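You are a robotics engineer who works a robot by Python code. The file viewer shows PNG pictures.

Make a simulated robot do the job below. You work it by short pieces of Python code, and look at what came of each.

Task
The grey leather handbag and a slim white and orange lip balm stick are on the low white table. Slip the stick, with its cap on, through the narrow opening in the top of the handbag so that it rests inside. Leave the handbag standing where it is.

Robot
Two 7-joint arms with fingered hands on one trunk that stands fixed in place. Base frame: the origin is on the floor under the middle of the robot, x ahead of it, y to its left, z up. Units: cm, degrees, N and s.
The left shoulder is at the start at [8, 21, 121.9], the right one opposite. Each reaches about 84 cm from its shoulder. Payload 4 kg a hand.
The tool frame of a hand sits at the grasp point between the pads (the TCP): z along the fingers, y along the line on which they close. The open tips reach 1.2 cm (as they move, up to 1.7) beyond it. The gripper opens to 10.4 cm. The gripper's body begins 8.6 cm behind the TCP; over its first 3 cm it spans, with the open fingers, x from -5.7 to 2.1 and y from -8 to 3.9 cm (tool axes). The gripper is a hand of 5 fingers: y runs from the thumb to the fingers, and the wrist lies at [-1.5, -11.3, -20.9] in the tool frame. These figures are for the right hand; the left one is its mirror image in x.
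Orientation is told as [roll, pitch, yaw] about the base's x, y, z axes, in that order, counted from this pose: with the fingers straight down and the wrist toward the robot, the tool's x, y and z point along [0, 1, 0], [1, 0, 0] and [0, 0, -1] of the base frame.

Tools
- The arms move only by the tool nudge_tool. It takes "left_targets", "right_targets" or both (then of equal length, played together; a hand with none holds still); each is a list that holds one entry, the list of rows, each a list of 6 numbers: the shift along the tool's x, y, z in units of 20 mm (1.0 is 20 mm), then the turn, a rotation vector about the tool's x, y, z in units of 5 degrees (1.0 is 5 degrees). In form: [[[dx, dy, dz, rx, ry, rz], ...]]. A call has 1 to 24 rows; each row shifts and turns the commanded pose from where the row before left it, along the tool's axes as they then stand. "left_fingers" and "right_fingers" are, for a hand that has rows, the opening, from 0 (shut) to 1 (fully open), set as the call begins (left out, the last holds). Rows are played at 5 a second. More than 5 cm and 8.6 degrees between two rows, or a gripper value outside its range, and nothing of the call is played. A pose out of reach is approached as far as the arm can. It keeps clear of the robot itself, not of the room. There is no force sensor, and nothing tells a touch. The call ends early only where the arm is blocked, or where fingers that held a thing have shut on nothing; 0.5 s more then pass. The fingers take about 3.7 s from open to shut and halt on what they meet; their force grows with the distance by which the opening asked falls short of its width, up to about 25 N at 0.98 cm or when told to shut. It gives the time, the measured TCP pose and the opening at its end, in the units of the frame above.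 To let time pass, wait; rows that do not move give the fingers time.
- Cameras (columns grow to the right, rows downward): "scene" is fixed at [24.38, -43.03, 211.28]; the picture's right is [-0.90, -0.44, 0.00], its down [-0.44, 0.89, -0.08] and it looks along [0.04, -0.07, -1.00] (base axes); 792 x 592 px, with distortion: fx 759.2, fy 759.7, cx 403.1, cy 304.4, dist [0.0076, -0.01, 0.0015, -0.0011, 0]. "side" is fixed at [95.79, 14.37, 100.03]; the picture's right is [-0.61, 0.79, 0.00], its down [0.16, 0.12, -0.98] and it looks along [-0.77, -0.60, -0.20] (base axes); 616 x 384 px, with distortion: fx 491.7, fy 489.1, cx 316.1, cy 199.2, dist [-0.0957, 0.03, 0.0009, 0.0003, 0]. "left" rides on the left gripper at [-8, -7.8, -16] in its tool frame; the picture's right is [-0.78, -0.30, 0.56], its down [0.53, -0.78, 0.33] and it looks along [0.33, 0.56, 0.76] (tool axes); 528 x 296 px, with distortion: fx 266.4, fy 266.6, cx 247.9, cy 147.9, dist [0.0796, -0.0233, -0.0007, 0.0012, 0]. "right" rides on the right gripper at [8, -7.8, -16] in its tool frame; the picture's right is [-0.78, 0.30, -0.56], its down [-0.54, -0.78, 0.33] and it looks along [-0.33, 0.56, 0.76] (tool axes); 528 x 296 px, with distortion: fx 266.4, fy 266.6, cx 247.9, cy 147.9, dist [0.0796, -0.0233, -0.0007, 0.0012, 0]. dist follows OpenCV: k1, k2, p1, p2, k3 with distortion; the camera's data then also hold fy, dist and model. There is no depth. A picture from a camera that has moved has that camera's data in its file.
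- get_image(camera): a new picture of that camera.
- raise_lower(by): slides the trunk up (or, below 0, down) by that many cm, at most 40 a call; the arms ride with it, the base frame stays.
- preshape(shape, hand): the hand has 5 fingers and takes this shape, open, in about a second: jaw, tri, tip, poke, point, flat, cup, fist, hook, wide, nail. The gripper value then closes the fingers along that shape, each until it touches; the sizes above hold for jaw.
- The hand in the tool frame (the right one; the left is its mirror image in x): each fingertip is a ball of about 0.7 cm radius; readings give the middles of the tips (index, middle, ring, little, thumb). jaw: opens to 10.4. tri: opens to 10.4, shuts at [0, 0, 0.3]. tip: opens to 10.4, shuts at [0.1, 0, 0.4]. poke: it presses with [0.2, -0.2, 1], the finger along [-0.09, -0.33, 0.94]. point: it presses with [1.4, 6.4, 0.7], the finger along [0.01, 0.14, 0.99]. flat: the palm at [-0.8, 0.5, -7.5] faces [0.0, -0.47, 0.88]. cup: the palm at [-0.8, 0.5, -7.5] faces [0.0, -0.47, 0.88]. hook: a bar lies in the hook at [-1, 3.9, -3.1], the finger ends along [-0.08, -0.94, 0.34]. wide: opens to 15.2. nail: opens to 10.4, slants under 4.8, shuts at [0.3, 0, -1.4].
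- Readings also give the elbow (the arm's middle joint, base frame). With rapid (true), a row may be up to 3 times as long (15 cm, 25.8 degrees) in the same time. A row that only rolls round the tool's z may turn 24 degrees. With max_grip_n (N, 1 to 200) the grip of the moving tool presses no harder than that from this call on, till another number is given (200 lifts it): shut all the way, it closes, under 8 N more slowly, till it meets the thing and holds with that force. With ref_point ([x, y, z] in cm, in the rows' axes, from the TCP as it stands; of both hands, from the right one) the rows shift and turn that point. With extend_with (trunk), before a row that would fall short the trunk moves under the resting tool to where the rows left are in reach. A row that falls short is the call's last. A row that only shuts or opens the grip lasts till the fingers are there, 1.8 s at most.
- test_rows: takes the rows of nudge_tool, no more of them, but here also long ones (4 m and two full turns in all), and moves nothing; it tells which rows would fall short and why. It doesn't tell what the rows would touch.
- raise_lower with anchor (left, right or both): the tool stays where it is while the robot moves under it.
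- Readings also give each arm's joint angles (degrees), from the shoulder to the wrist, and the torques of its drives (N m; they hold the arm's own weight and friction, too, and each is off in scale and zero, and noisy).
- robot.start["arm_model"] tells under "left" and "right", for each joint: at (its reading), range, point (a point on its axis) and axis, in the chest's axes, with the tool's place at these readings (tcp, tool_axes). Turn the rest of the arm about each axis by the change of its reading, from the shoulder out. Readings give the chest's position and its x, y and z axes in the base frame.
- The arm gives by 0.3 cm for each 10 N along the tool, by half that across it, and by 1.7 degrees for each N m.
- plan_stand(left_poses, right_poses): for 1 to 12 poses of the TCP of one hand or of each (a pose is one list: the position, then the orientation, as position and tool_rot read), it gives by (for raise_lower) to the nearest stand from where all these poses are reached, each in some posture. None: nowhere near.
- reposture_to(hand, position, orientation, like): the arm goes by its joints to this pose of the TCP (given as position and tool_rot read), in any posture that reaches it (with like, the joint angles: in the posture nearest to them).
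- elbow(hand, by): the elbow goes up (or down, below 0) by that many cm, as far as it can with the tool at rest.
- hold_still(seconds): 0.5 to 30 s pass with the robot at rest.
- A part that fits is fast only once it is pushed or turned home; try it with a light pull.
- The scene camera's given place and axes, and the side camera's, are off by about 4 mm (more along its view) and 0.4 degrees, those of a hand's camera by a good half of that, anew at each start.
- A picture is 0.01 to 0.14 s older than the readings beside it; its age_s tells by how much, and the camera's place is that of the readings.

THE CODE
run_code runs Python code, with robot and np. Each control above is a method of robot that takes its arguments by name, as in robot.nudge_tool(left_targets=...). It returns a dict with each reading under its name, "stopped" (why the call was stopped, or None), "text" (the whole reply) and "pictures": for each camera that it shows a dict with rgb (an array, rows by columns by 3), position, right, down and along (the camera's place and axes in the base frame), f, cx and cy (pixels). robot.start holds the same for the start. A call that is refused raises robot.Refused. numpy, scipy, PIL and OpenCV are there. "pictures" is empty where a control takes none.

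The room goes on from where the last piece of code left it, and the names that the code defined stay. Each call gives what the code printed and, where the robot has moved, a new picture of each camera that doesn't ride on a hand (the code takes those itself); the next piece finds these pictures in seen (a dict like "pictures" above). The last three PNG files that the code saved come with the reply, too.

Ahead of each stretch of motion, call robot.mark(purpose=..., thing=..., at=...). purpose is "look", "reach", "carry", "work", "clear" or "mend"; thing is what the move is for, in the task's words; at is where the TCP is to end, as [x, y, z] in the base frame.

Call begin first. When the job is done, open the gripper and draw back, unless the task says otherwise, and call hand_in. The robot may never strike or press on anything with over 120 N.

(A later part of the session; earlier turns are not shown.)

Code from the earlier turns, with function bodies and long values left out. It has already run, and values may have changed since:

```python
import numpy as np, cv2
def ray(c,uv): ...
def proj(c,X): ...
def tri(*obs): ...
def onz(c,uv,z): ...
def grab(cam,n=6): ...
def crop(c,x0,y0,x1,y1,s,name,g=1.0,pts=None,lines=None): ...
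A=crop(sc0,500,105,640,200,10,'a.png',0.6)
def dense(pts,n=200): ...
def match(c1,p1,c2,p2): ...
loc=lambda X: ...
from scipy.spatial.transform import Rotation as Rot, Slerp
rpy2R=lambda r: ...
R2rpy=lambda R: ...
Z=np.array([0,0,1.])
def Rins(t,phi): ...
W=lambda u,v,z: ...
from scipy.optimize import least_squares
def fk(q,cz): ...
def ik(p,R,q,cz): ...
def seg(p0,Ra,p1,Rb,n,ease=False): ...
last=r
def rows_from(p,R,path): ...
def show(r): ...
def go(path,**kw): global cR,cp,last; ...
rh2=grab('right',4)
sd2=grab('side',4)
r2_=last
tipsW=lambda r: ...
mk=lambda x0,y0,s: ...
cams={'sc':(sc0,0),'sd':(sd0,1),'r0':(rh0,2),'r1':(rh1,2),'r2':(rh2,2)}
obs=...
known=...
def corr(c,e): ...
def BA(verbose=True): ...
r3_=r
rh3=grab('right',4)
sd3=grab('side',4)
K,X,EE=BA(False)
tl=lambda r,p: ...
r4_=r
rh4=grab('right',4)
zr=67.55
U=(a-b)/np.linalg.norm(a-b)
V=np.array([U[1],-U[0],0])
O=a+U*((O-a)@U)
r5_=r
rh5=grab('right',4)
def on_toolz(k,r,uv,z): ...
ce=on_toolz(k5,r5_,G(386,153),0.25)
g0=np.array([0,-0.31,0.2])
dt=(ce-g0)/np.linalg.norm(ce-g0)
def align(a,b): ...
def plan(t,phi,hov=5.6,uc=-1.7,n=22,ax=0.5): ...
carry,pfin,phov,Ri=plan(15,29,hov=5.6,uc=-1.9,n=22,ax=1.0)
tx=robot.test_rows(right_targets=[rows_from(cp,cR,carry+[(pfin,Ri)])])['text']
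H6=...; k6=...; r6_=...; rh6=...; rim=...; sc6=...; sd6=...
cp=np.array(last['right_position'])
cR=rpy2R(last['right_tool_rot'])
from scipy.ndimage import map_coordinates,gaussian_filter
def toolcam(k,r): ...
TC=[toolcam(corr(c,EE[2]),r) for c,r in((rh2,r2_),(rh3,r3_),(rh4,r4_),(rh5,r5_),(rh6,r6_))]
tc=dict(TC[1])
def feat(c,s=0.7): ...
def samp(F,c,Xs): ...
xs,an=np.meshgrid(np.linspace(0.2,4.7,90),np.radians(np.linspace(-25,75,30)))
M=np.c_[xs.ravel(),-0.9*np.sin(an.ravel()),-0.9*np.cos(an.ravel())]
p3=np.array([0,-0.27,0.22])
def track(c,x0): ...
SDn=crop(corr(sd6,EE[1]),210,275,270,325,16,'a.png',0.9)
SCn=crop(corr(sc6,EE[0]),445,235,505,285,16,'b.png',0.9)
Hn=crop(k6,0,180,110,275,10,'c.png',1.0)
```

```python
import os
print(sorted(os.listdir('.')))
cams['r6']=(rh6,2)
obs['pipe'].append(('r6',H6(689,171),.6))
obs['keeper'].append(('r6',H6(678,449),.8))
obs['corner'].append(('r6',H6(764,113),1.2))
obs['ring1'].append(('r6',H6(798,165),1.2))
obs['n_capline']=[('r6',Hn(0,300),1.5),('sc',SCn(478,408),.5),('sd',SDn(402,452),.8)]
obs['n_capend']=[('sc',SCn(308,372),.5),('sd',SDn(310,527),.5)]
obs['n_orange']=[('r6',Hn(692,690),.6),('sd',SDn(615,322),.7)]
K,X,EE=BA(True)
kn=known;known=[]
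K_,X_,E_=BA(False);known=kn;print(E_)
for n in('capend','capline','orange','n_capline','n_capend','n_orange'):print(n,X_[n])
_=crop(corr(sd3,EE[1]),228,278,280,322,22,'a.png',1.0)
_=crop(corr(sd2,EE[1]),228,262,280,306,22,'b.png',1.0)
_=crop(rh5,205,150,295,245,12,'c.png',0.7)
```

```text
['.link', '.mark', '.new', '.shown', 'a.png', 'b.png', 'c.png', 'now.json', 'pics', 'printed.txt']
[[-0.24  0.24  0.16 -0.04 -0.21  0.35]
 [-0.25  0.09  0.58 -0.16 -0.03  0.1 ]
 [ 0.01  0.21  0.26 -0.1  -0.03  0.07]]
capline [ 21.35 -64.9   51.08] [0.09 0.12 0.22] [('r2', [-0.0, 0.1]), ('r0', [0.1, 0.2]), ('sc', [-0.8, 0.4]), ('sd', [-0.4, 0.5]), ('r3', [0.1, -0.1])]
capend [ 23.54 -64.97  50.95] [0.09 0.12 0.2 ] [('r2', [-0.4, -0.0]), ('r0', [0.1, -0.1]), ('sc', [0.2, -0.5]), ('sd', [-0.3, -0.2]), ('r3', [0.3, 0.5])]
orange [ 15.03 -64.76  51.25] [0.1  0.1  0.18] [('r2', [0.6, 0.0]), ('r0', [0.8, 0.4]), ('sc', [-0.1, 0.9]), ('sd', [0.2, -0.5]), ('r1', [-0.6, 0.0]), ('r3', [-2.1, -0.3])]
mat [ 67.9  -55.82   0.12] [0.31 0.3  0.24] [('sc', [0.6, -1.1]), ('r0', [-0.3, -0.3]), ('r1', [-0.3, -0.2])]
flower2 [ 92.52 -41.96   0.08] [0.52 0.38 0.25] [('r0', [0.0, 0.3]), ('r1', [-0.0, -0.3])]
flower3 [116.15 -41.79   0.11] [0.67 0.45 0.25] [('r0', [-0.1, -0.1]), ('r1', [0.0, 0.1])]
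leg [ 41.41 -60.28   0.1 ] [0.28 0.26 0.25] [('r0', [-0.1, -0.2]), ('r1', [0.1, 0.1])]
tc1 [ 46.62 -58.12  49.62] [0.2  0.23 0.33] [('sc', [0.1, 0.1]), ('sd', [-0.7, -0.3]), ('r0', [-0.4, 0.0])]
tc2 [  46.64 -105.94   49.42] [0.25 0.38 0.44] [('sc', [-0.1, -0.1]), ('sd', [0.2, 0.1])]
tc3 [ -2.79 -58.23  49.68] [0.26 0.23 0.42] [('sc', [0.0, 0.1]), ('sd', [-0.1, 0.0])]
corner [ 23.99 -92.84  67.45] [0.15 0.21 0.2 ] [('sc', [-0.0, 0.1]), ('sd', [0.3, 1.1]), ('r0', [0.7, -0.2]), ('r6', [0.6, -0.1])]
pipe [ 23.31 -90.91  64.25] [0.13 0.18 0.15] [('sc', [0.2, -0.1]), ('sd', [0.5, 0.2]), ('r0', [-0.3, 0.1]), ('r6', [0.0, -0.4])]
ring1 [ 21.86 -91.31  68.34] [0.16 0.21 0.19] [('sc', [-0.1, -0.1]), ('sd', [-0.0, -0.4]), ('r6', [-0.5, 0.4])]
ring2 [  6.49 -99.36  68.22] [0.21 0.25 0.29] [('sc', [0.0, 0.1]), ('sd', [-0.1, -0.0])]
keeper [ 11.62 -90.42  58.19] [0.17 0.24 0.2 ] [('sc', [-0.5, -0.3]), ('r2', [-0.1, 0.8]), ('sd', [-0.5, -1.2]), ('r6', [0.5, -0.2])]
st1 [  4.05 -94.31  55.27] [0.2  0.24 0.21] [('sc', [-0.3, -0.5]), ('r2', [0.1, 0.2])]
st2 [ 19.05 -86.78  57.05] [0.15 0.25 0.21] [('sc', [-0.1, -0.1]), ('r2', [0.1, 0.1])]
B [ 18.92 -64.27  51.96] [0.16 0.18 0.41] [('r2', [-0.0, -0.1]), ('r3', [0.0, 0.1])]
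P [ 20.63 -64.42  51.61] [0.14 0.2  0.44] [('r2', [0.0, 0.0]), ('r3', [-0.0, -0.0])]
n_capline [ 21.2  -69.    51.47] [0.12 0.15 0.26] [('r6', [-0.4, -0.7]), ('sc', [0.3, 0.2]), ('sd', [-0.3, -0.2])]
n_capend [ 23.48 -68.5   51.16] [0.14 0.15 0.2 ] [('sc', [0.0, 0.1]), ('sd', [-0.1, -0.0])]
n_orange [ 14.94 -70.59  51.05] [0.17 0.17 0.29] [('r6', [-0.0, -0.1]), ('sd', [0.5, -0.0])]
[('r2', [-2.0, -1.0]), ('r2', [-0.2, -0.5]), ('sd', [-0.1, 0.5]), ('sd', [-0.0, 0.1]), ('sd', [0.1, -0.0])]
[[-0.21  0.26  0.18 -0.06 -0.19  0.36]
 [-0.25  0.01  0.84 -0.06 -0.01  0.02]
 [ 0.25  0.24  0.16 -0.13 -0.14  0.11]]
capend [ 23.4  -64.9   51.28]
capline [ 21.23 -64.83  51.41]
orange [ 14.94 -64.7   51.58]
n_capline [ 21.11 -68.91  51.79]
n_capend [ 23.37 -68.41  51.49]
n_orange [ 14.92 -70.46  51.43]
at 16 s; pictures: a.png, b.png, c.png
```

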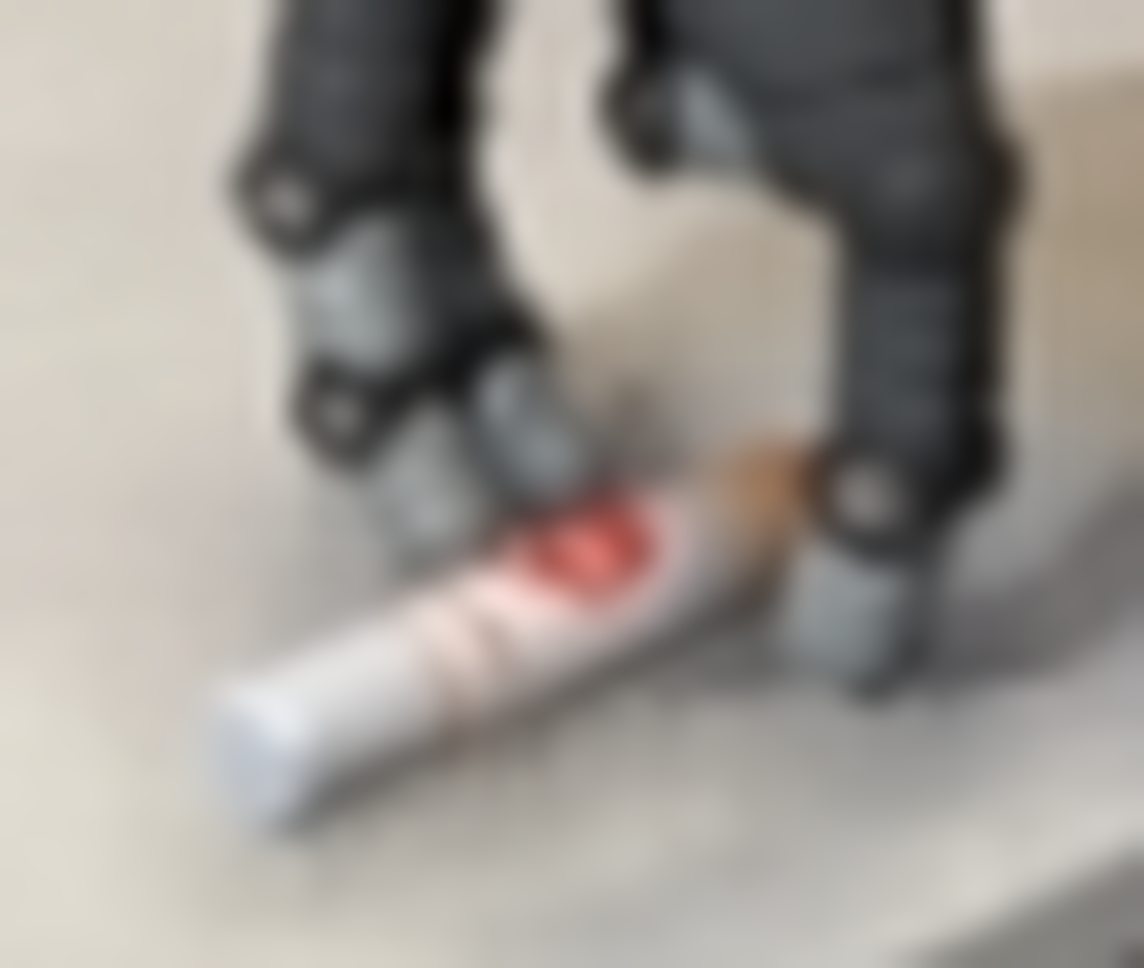

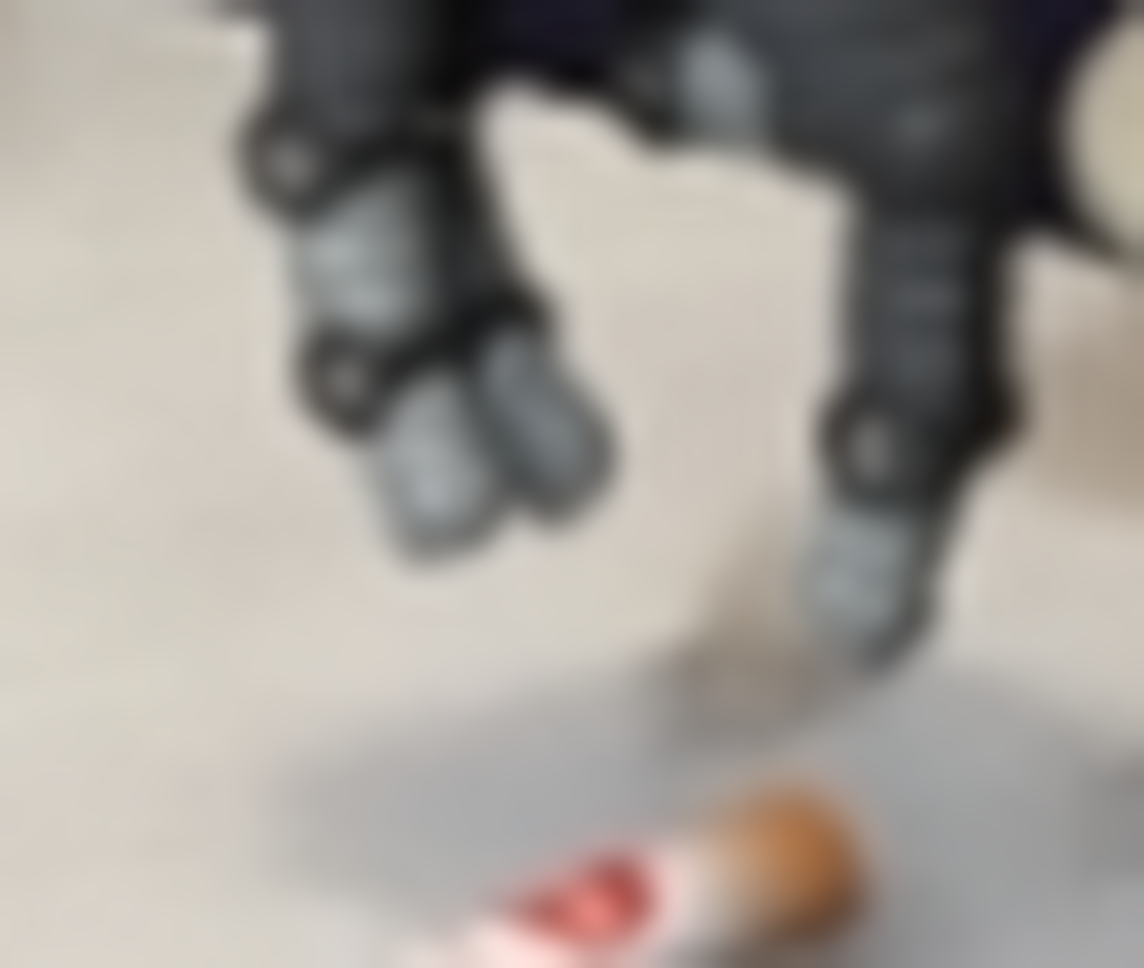

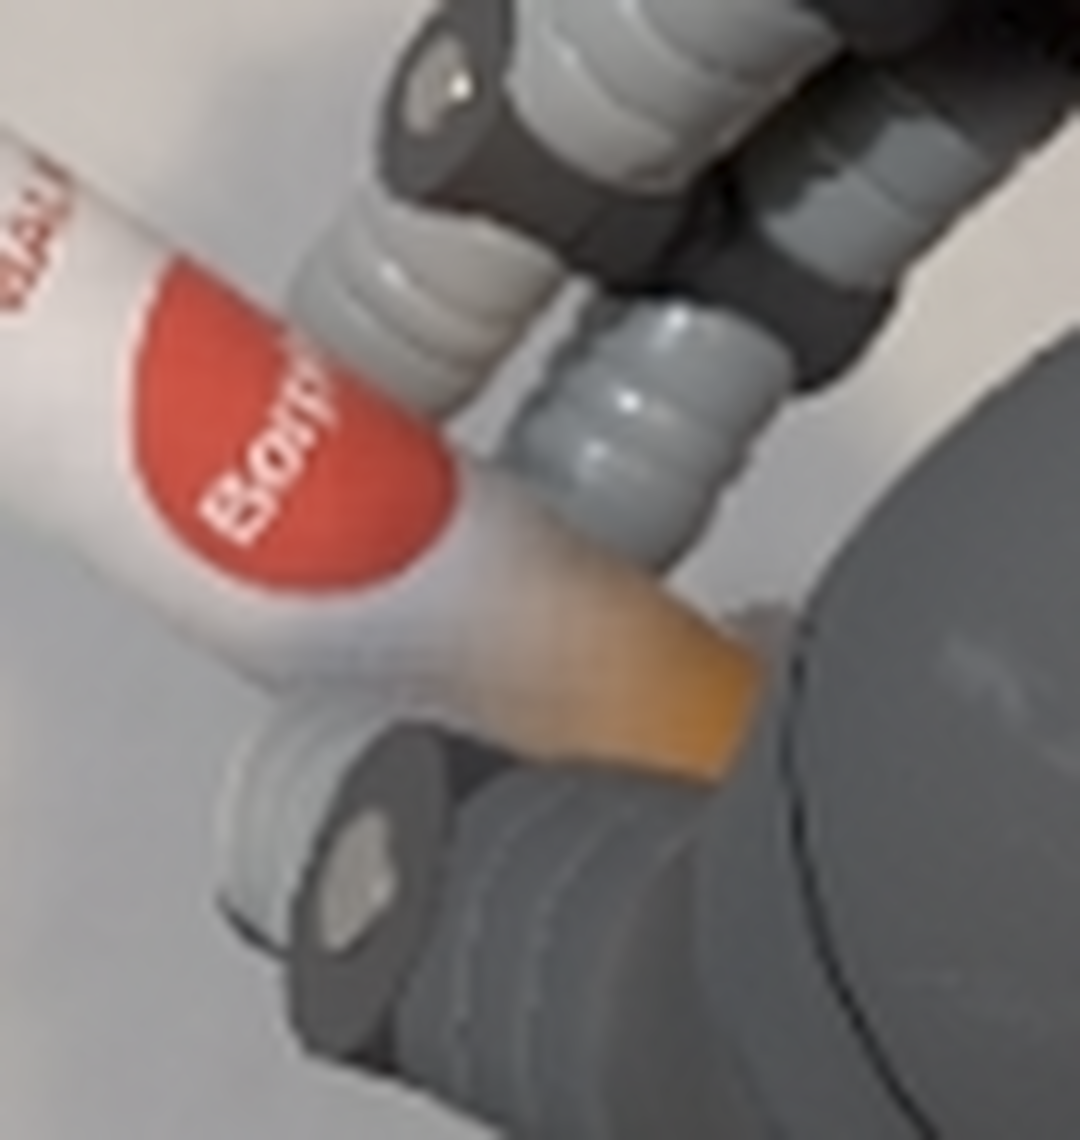

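```python
e1=onz(K['r6'],Hn(692,690),51.05);e2=onz(K['sc'],SCn(308,372),51.05);ds=(e2-e1)/np.linalg.norm(e2-e1)
yaw=np.degrees(np.arctan2(ds[1],ds[0]));print(e1,e2,np.linalg.norm(e2-e1),yaw)
Rg3=rpy2R([0,0,-90+yaw]);pg=e1+2.35*ds+Rg3[:,1]*0.25;pg[2]=51.25
robot.mark(purpose="mend",thing="lip balm stick",at=[float(x) for x in pg])
r=go(seg(cp,cR,pg+[0,0,3],Rg3,10,ease=True),right_fingers=0.36);r7_=r
rh7=grab('right',4)
x7,e=track(rh7,[-.2,-.25,3.2,-5,0,0]);print(x7,e)
def stickpts(x):return Rot.from_rotvec(np.radians(x[3:])).apply([[6.38,0,0],[4.2,0,0],[-2.11,0,0]])+x[:3]
def viewgrip(c,x,r,name='a.png'):
    t=dict(tc);t['f32']=c['f32'];return crop(t,115,130,295,265,7,name,0.9,pts=np.r_[stickpts(x),r['right_fingertips']])
_=viewgrip(rh7,x7,r)
```

```text
[ 14.92 -70.58  51.05] [ 23.49 -68.53  51.05] 8.811512844300662 13.457603174601083
stopped None
clock 19.1
right_position [17.35, -69.98, 54.2]
right_tool_rot [0.2, 0.0, -76.4]
right_finger_gap 3.69
right_fingertips [[0.87, 2.64, 0.4], [-0.95, 2.57, 0.4], [-2.47, -0.63, -5.51], [-3.74, -0.93, -6.12], [-0.02, -2.69, 0.21]]
right_joint angles [-56.5, -39.6, 115.1, 83.7, 23.5, -65.7, 20.9]
right_joint torques [-0.52, -10.62, 3.38, 5.21, -0.23, 0.73, 0.08]
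right_elbow [-3.65, -35.39, 68.35]
chest position [0.15, -0.2, 91.88]
[-0.3  -0.12  3.22 13.75 -2.23  1.52] 0.035
at 19 s; pictures: scene, side, a.png
```

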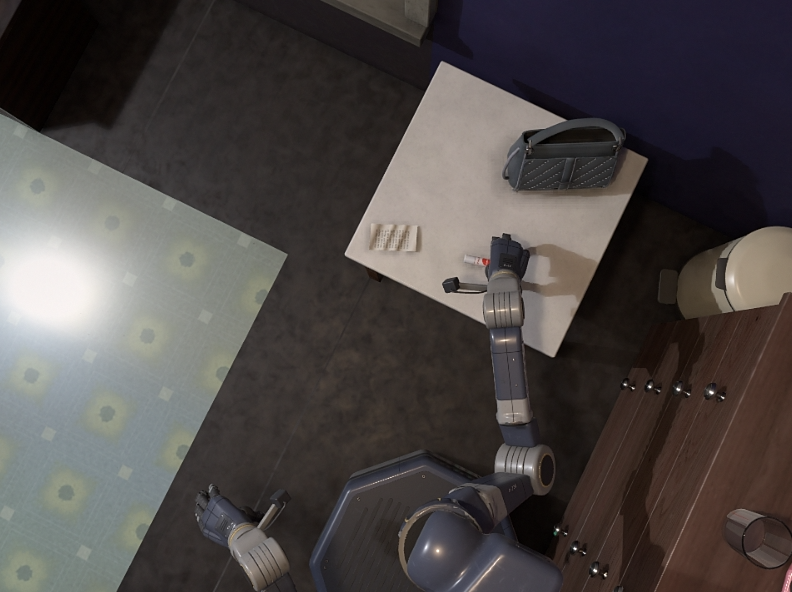

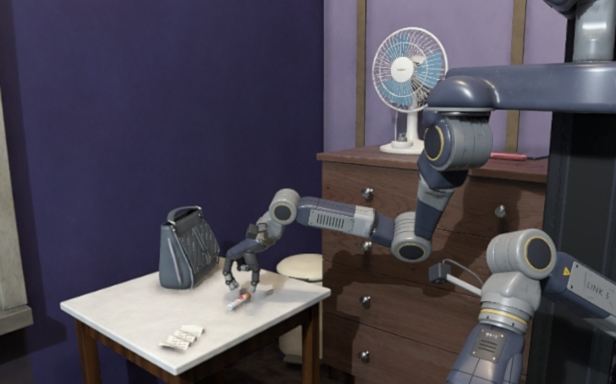

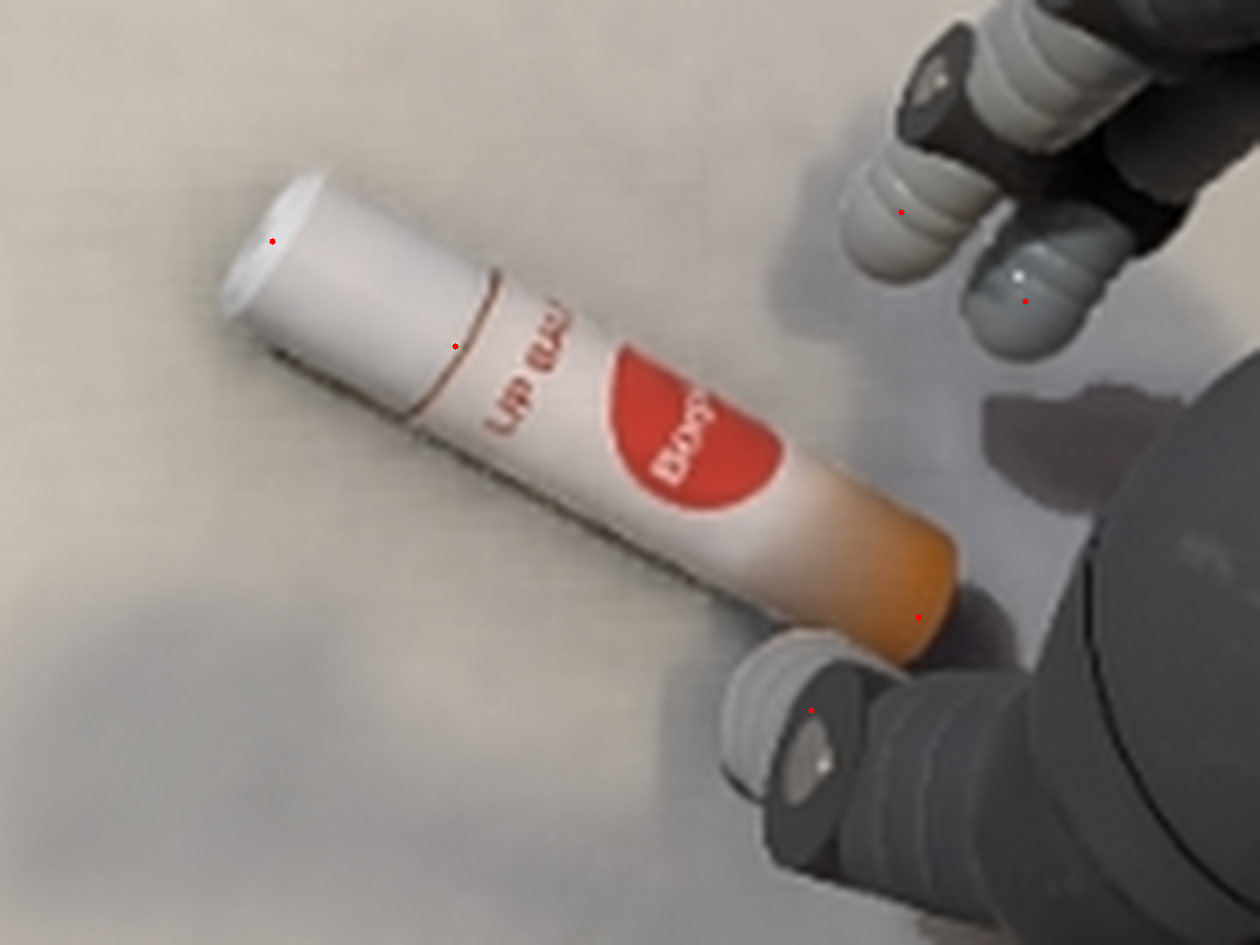

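```python
robot.mark(purpose="mend",thing="lip balm stick",at=[float(x) for x in pg])
tgt=cp+cR@[0,0.08,3.05]
r=go(seg(cp,cR,tgt,cR,5,ease=True))
rh8=grab('right',3);x8,e=track(rh8,[-.3,-.2,.2,13,0,1]);print('open',x8,e)
r=go([(cp,cR)],right_fingers=0.0,max_grip_n=3);r9_=r
rh9=grab('right',3);x9,e=track(rh9,x8);print('shut',x9,e)
_=viewgrip(rh9,x9,r)
```

```text
stopped None
clock 20.3
right_position [17.31, -70.12, 51.12]
right_tool_rot [0.1, -0.1, -76.5]
right_finger_gap 3.69
right_fingertips [[0.87, 2.64, 0.4], [-0.95, 2.57, 0.4], [-2.47, -0.63, -5.51], [-3.74, -0.93, -6.12], [-0.02, -2.69, 0.21]]
right_joint angles [-56.2, -37.5, 113.5, 79.9, 22.1, -60.6, 20.5]
right_joint torques [-0.06, -8.61, 2.4, 4.92, -0.16, 0.63, 0.08]
right_elbow [-3.16, -34.6, 67.6]
chest position [0.14, -0.19, 91.88]
open [-0.19 -0.22  0.25 12.91 -1.91  1.38] 0.04
stopped None
clock 22.1
right_position [17.37, -70.19, 51.22]
right_tool_rot [0.2, 0.1, -76.4]
right_finger_gap 1.11
right_fingertips [[0.91, 1.08, 0.36], [-0.87, 1.14, 0.43], [-2.47, -0.71, -5.88], [-3.66, -0.77, -6.5], [-0.01, -1.76, 0.34]]
right_joint angles [-56.3, -37.6, 113.5, 80.0, 22.2, -60.8, 20.5]
right_joint torques [-0.25, -8.74, 2.84, 4.48, -0.26, 0.68, 0.02]
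right_elbow [-3.19, -34.71, 67.28]
chest position [0.14, -0.16, 91.88]
shut [-0.19 -0.41  0.23 -2.25 -0.72 -2.05] 0.03
at 22 s; pictures: scene, side, a.png
```

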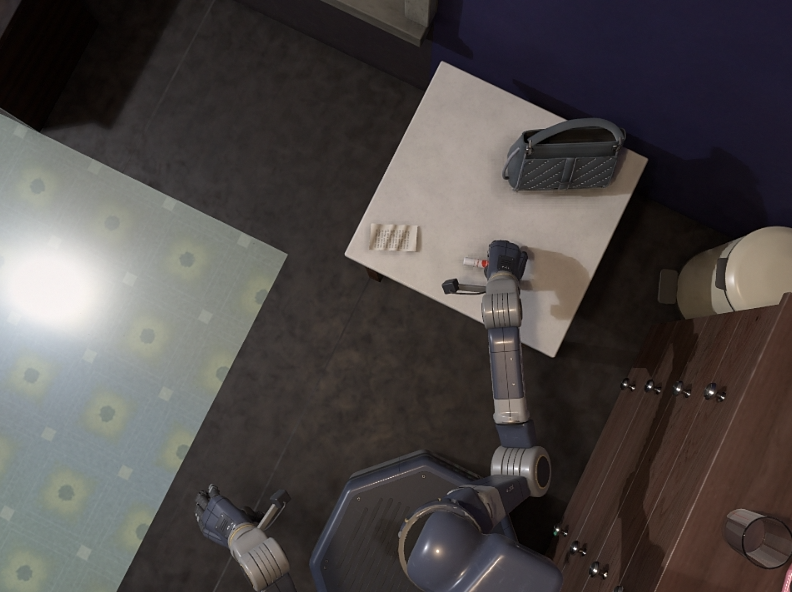

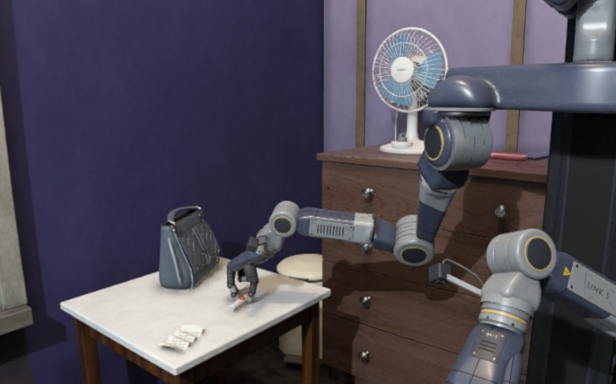

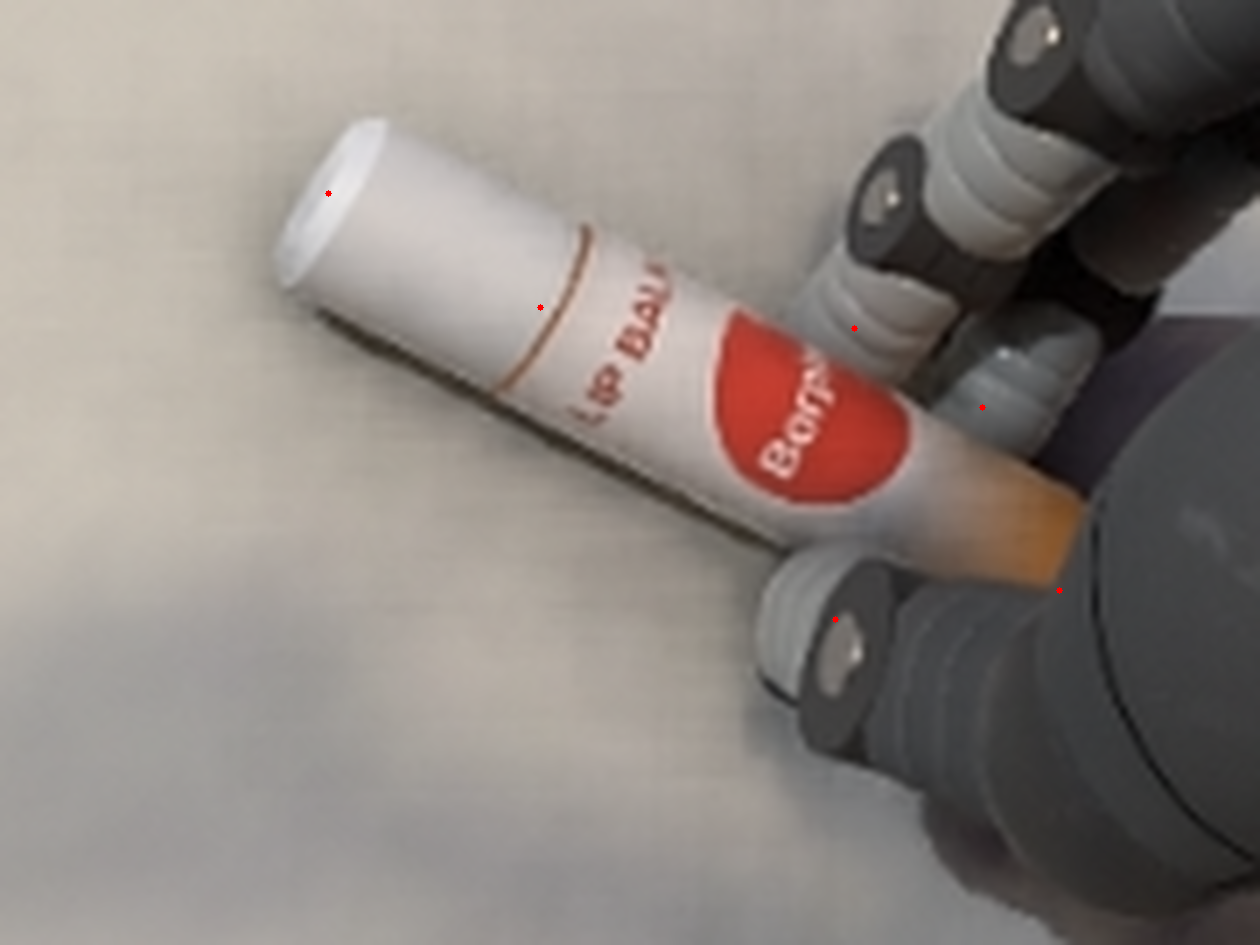

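```python
robot.mark(purpose="mend",thing="lip balm stick",at=[float(x) for x in cp+[0,0,1.5]])
r=go([(cp+[0,0,h],cR) for h in (0.4,1.0,1.5)])
xx=x9;log=[]
def chk(r):
    global xx
    c=grab('right',2);xx,e=track(c,xx);log.append((c,r,xx));print(r['clock'],r['right_finger_gap'],r['right_fingertips'],xx,e);return c
c=chk(r)
for i in range(3):
    r=robot.hold_still(seconds=1.0);last=r;c=chk(r)
    if r['right_finger_gap']<0.6:break
_=viewgrip(c,xx,r)
sdh=grab('side',6)
_=crop(corr(sdh,EE[1]),215,268,267,320,18,'b.png',1.0,pts=tipsW(r))
```

```text
stopped None
clock 23.1
right_position [17.24, -70.24, 52.61]
right_tool_rot [0.1, 0.0, -76.5]
right_finger_gap 1.04
right_fingertips [[0.91, 1.08, 0.36], [-0.87, 1.14, 0.43], [-2.58, -0.54, -6.01], [-3.57, -0.75, -6.66], [-0.07, -1.69, 0.44]]
right_joint angles [-56.2, -38.8, 113.9, 81.5, 23.0, -62.7, 20.8]
right_joint torques [-0.29, -9.73, 3.39, 5.42, -0.21, 0.71, 0.1]
right_elbow [-3.68, -35.32, 67.85]
chest position [0.14, -0.21, 91.88]
23.1 1.04 [[0.91, 1.08, 0.36], [-0.87, 1.14, 0.43], [-2.58, -0.54, -6.01], [-3.57, -0.75, -6.66], [-0.07, -1.69, 0.44]] [-0.18 -0.42  0.23 -2.56 -2.73 -2.1 ] 0.035
24.1 1.04 [[0.91, 1.08, 0.36], [-0.87, 1.14, 0.43], [-2.58, -0.54, -6.01], [-3.57, -0.75, -6.66], [-0.07, -1.69, 0.44]] [-0.18 -0.42  0.23 -2.69 -2.81 -2.04] 0.034
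25.1 1.04 [[0.91, 1.08, 0.36], [-0.87, 1.14, 0.43], [-2.58, -0.54, -6.01], [-3.57, -0.75, -6.66], [-0.07, -1.69, 0.44]] [-0.18 -0.42  0.23 -2.77 -2.71 -2.09] 0.035
26.1 1.04 [[0.91, 1.08, 0.36], [-0.87, 1.14, 0.43], [-2.58, -0.54, -6.01], [-3.57, -0.75, -6.66], [-0.07, -1.69, 0.44]] [-0.18 -0.42  0.23 -2.7  -2.7  -2.11] 0.035
at 26 s; pictures: scene, side, a.png, b.png
```

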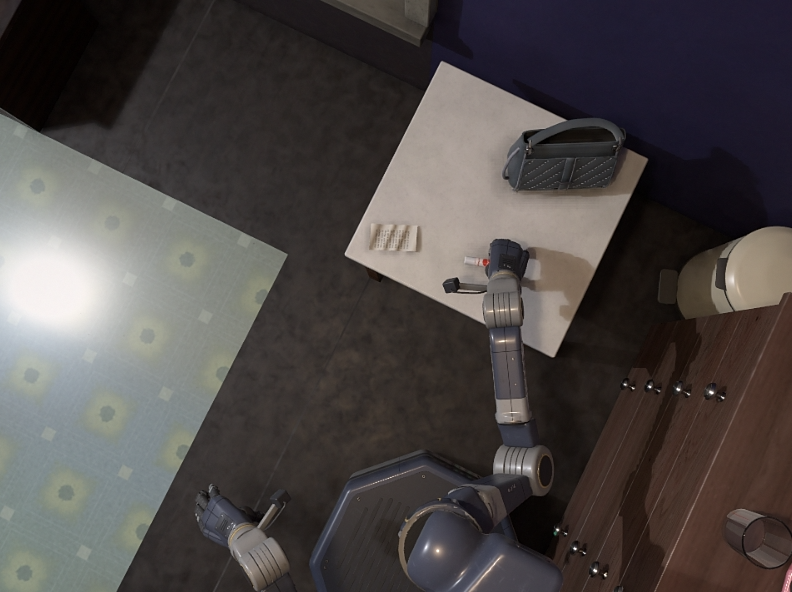

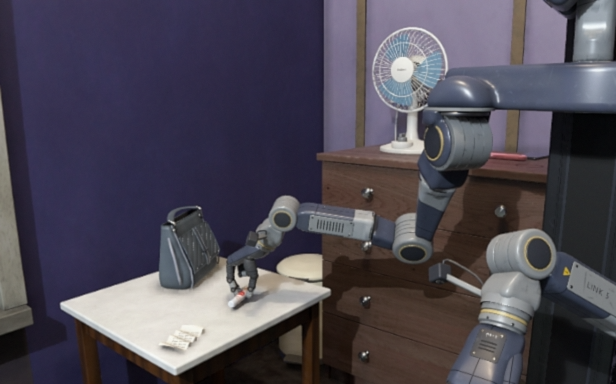

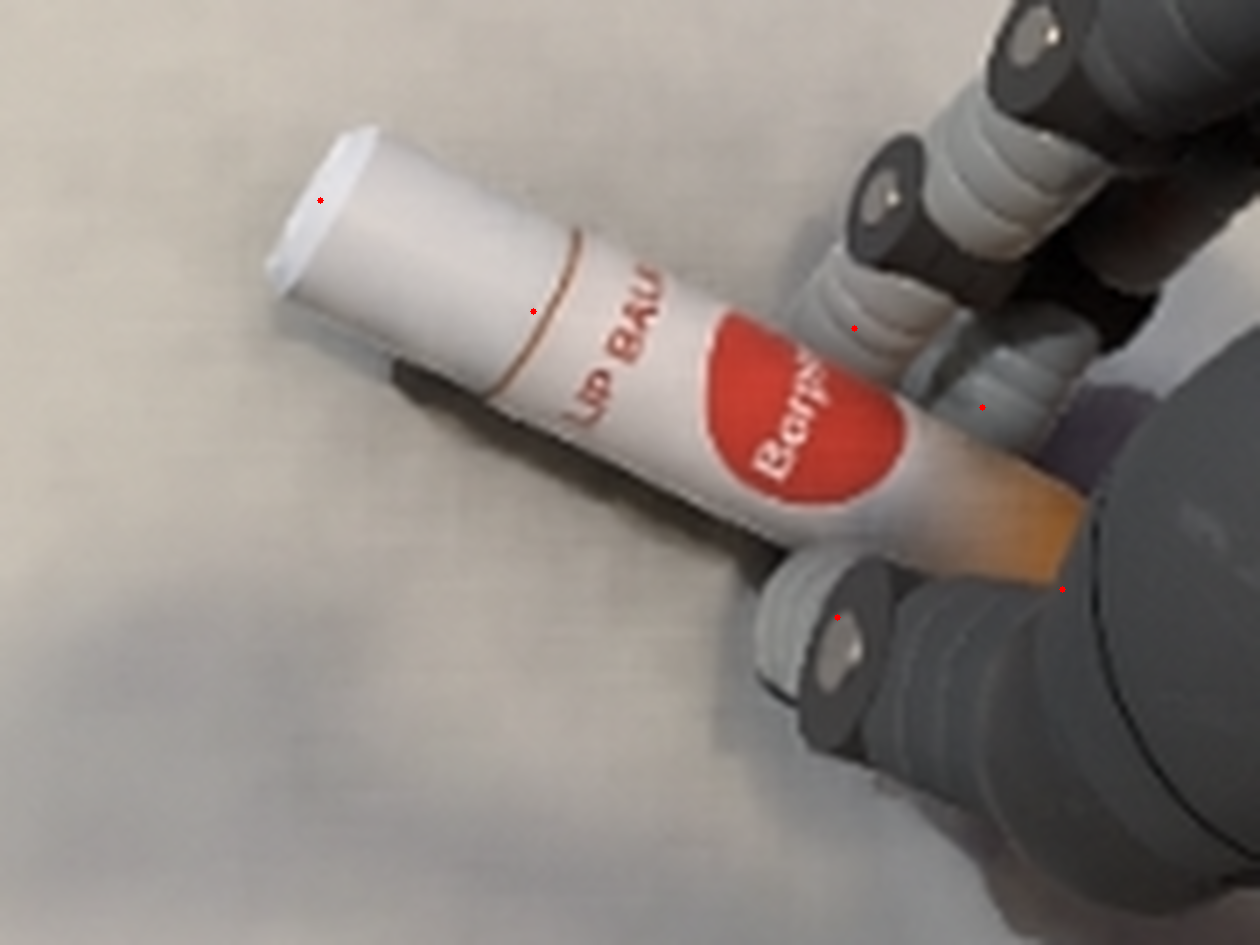

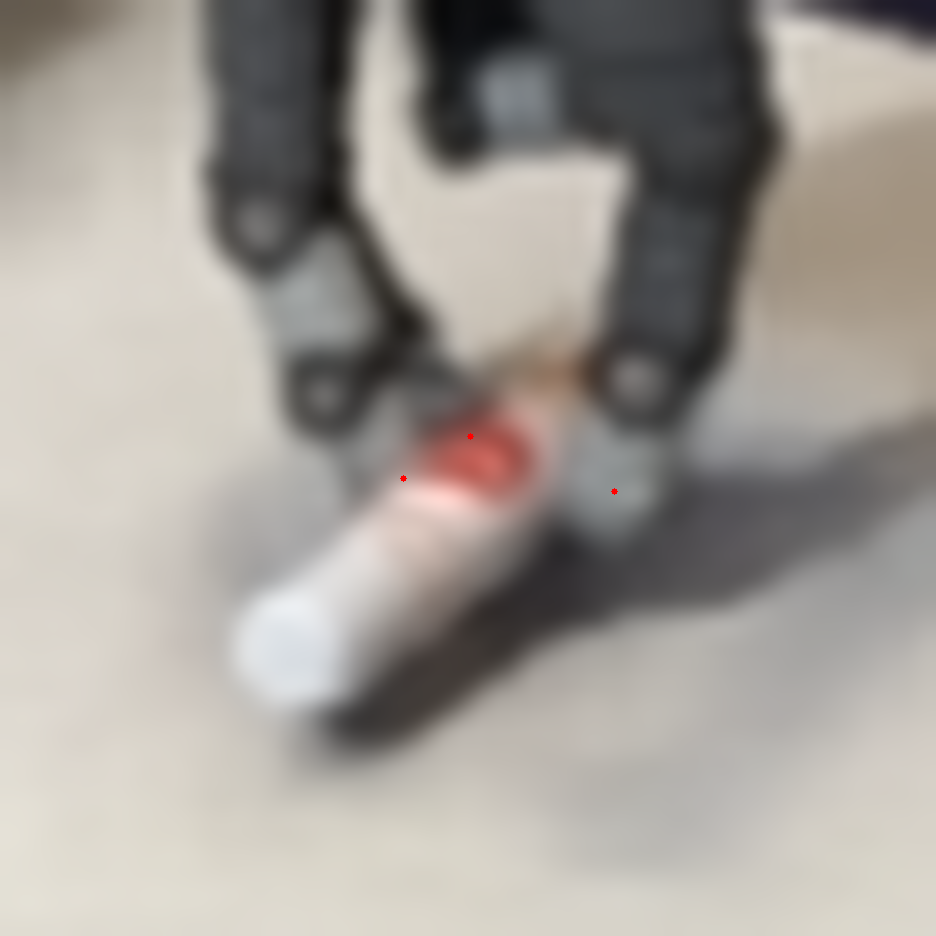

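```python
def setslit(zr_):
    global U,V,O,zr,rim
    zr=zr_;kc=K['sc']
    a=onz(kc,A(400,387),zr);b=onz(kc,A(1140,360),zr)
    U=(a-b)/np.linalg.norm(a-b); V=np.array([U[1],-U[0],0])
    O=(X['ring1']+X['ring2'])/2; O=a+U*((O-a)@U); print(O,U)
    rim=[W(u,0,zr) for u in np.linspace(9.6,-9.6,9)]+[W(u,2.75-0.45*(u/9)**2,zr) for u in np.linspace(-9.6,9.6,9)]+[W(9.6,0,zr)]
setslit(67.4)
HI=[A(*p) for p in [(400,365),(500,318),(600,275),(700,240),(800,220),(900,212),(1000,218),(1080,248),(1130,300)]]
HO=[A(*p) for p in [(275,345),(400,268),(550,200),(700,150),(850,128),(1000,130),(1100,162),(1200,235)]]
hi=np.array([onz(K['sc'],p,68.6) for p in HI]);ho=np.array([onz(K['sc'],p,69.0) for p in HO])
print(loc(hi))
Z6=crop(K['r6'],230,30,320,125,12,'a.png',0.6,lines=[(rim,(255,0,0)),(hi,(0,255,0)),(ho,(0,255,255))])
_=crop(K['sd'],155,198,225,250,16,'b.png',0.6,lines=[(rim,(255,0,0)),(hi,(0,255,0)),(ho,(0,255,255))])
```

```text
[ 14.28 -95.53  67.4 ] [0.88 0.47 0.  ]
[[ 6.81  0.08 68.6 ]
 [ 4.85  0.93 68.6 ]
 [ 2.89  1.7  68.6 ]
 [ 0.93  2.31 68.6 ]
 [-1.    2.63 68.6 ]
 [-2.93  2.72 68.6 ]
 [-4.84  2.53 68.6 ]
 [-6.33  1.88 68.6 ]
 [-7.23  0.83 68.6 ]]
at 26 s; pictures: a.png, b.png
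```

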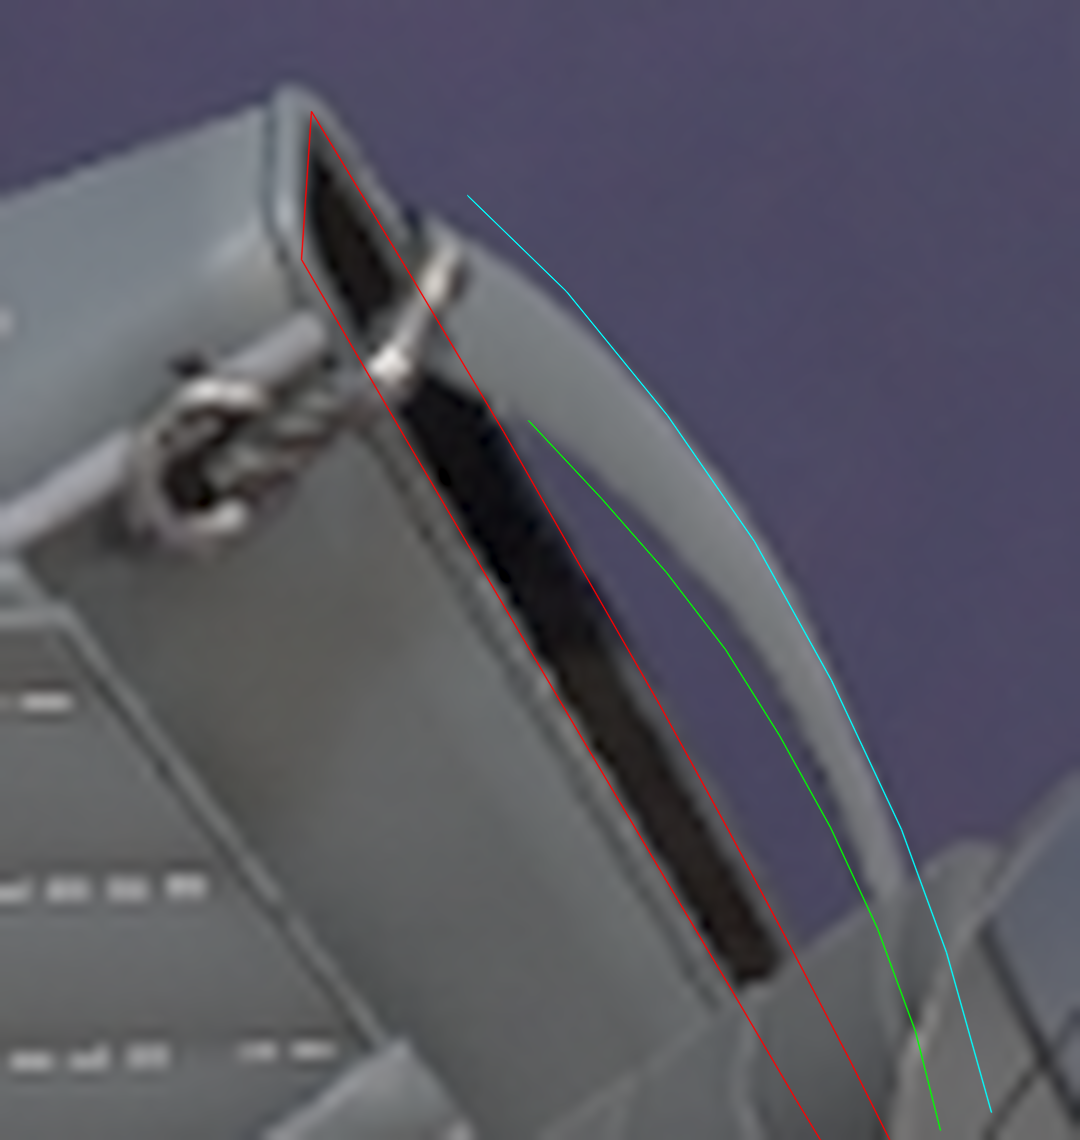

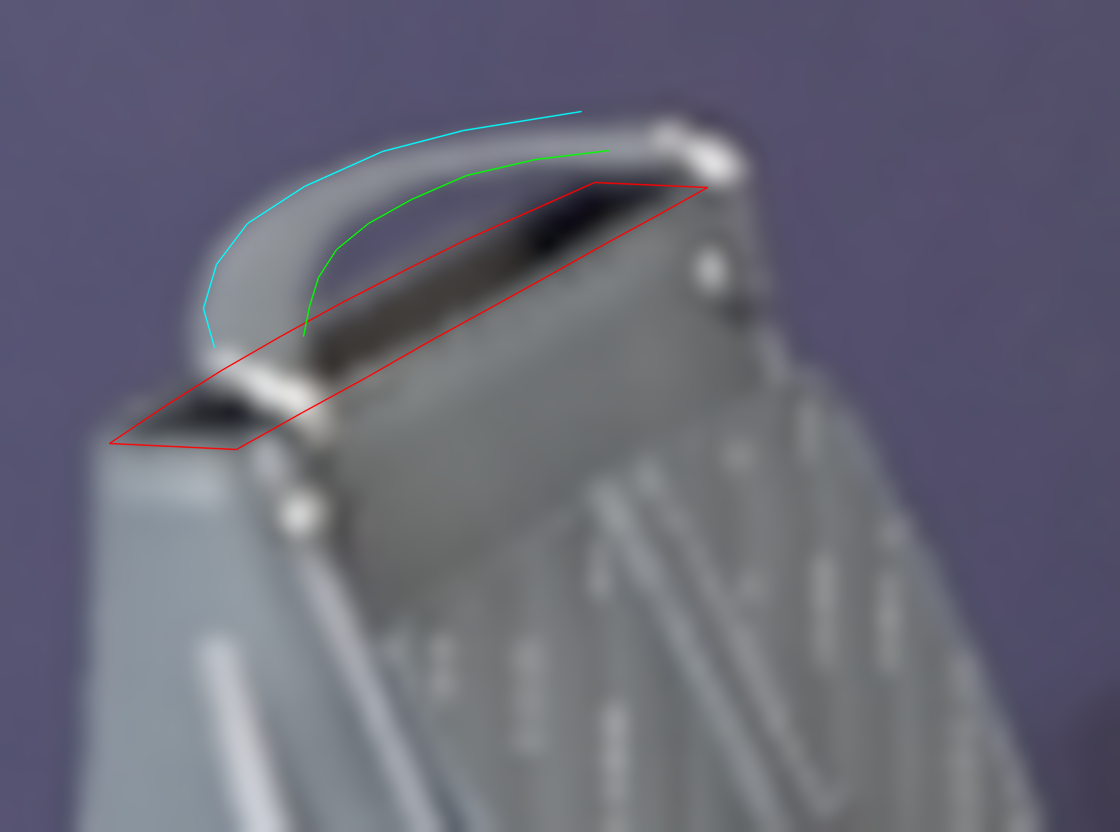

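```python
setslit(67.5)
def setstick(x):
    global ce,g0,dt
    sp=stickpts(x);ce=sp[0];dt=(sp[0]-sp[2])/np.linalg.norm(sp[0]-sp[2]);g0=x[:3]-dt*x[0]/dt[0]
def target(t=15,phi=29,uc=-1.9,vc=1.3,zg=71.0):
    Ri0=Rins(t,phi);dw=Ri0[:,0]-0.03*V;dw/=np.linalg.norm(dw)
    Ri=align(Ri0@dt,dw)@Ri0
    return W(uc,vc,68.0)-dw*(zg-68)/-dw[2]-Ri@g0,Ri,dw
def go(path,**kw):
    global cp,cR,last
    r=robot.nudge_tool(right_targets=[rows_from(cp,cR,path)],**kw)
    cp,cR=path[-1]; last=r; show(r)
    if r['stopped']: cp=np.array(r['right_position']);cR=rpy2R(r['right_tool_rot'])
    return r
xs_=xx.copy();xs_[4]+=0.9   # tracker reads about -0.9 deg for a level stick
setstick(xs_);pfin,Ri,dw=target(t=14);phov=pfin+5.5*dw/dw[2]
b0,b1,b2,b3=cp.copy(),cp+[0,-3,8],phov+[1.0,17,2.5],phov
bez=lambda s:(1-s)**3*b0+3*(1-s)**2*s*b1+3*(1-s)*s*s*b2+s**3*b3
sl=Slerp([0,1],Rot.from_matrix([cR,Ri]))
ez=lambda n:(lambda t:0.3*t+0.7*(0.5-0.5*np.cos(np.pi*t)))(np.arange(1,n+1)/n)
c1=[(bez(0.33*s),sl(0.55*s).as_matrix()) for s in ez(15)]
c2=[(bez(0.33+0.67*s),sl(min(1,0.55+0.45*s)).as_matrix()) for s in ez(24)]
for p,R in (c1+c2)[2::3]: print(p,'cap',loc(p+R@ce)[0],'cam',loc(p+R@[8,-7.8,-16])[0])
tx=robot.test_rows(right_targets=[rows_from(cp,cR,(c1+c2)[2::3]+[(pfin,Ri)])])['text'];print(tx)
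if tx.startswith('every'):
    robot.mark(purpose="carry",thing="lip balm stick",at=[float(x) for x in pfin])
    r=go(c1);c=chk(r);r10_=r;rh10=grab('right',4)
    H10=crop(corr(rh10,EE[2]),0,0,528,296,3,'a.png',0.7)
```

```text
[ 14.26 -95.51  67.5 ] [0.88 0.47 0.  ]
[ 17.26 -70.76  53.76] cap [ 20.44 -19.68  52.78] cam [ 25.21 -26.6   68.71]
[ 17.11 -71.67  55.96] cap [ 19.67 -19.33  53.98] cam [ 26.5  -27.19  68.68]
[ 16.78 -73.01  58.85] cap [ 18.25 -18.69  55.75] cam [ 27.11 -27.76  68.54]
[ 16.39 -74.39  61.46] cap [ 16.64 -17.9   57.49] cam [ 26.81 -28.06  68.34]
[ 16.14 -75.22  62.9 ] cap [ 15.64 -17.38  58.5 ] cam [ 26.34 -28.13  68.21]
[ 15.87 -76.15  64.37] cap [ 14.78 -16.72  59.81] cam [ 25.67 -27.72  69.03]
[ 15.35 -77.98  66.94] cap [ 13.14 -15.41  62.09] cam [ 24.3  -26.83  70.43]
[ 14.61 -80.78  70.14] cap [ 10.7  -13.33  64.96] cam [ 22.11 -25.32  72.09]
[ 13.77 -84.49  73.26] cap [  7.65 -10.48  67.75] cam [ 19.18 -23.09  73.47]
[ 12.99 -88.8   75.56] cap [ 4.34 -7.05 69.78] cam [ 15.83 -20.24  74.07]
[ 12.41 -93.11  76.67] cap [ 1.25 -3.49 70.7 ] cam [ 12.56 -17.18  73.75]
[ 12.07 -96.68  76.82] cap [-1.14 -0.47 70.74] cam [  9.95 -14.51  72.85]
[ 11.93 -98.82  76.61] cap [-2.52  1.38 70.48] cam [  8.41 -12.85  72.07]
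every row is in reach
right fingertips at the last pose, as now bent (base frame): [[13.9, -98.8, 70.3], [13.5, -99.1, 72.0], [14.9, -93.1, 75.0], [14.9, -92.7, 76.2], [11.4, -97.3, 70.8]]
stopped None
clock 29.5
right_position [16.05, -75.07, 62.93]
right_tool_rot [-40.2, -11.3, -54.2]
right_finger_gap 1.04
right_fingertips [[0.91, 1.08, 0.36], [-0.87, 1.14, 0.43], [-2.58, -0.54, -6.01], [-3.57, -0.75, -6.66], [-0.07, -1.69, 0.44]]
right_joint angles [-56.6, -46.8, 102.0, 91.2, -3.3, -61.1, 12.7]
right_joint torques [0.08, -10.59, 4.29, 4.68, -0.71, 0.54, 0.05]
right_elbow [-5.62, -38.18, 70.87]
chest position [0.15, -0.21, 91.91]
29.5 1.04 [[0.91, 1.08, 0.36], [-0.87, 1.14, 0.43], [-2.58, -0.54, -6.01], [-3.57, -0.75, -6.66], [-0.07, -1.69, 0.44]] [-0.17 -0.4   0.28 -2.2  -1.86 -2.61] 0.13
at 29 s; pictures: scene, side, a.png
```

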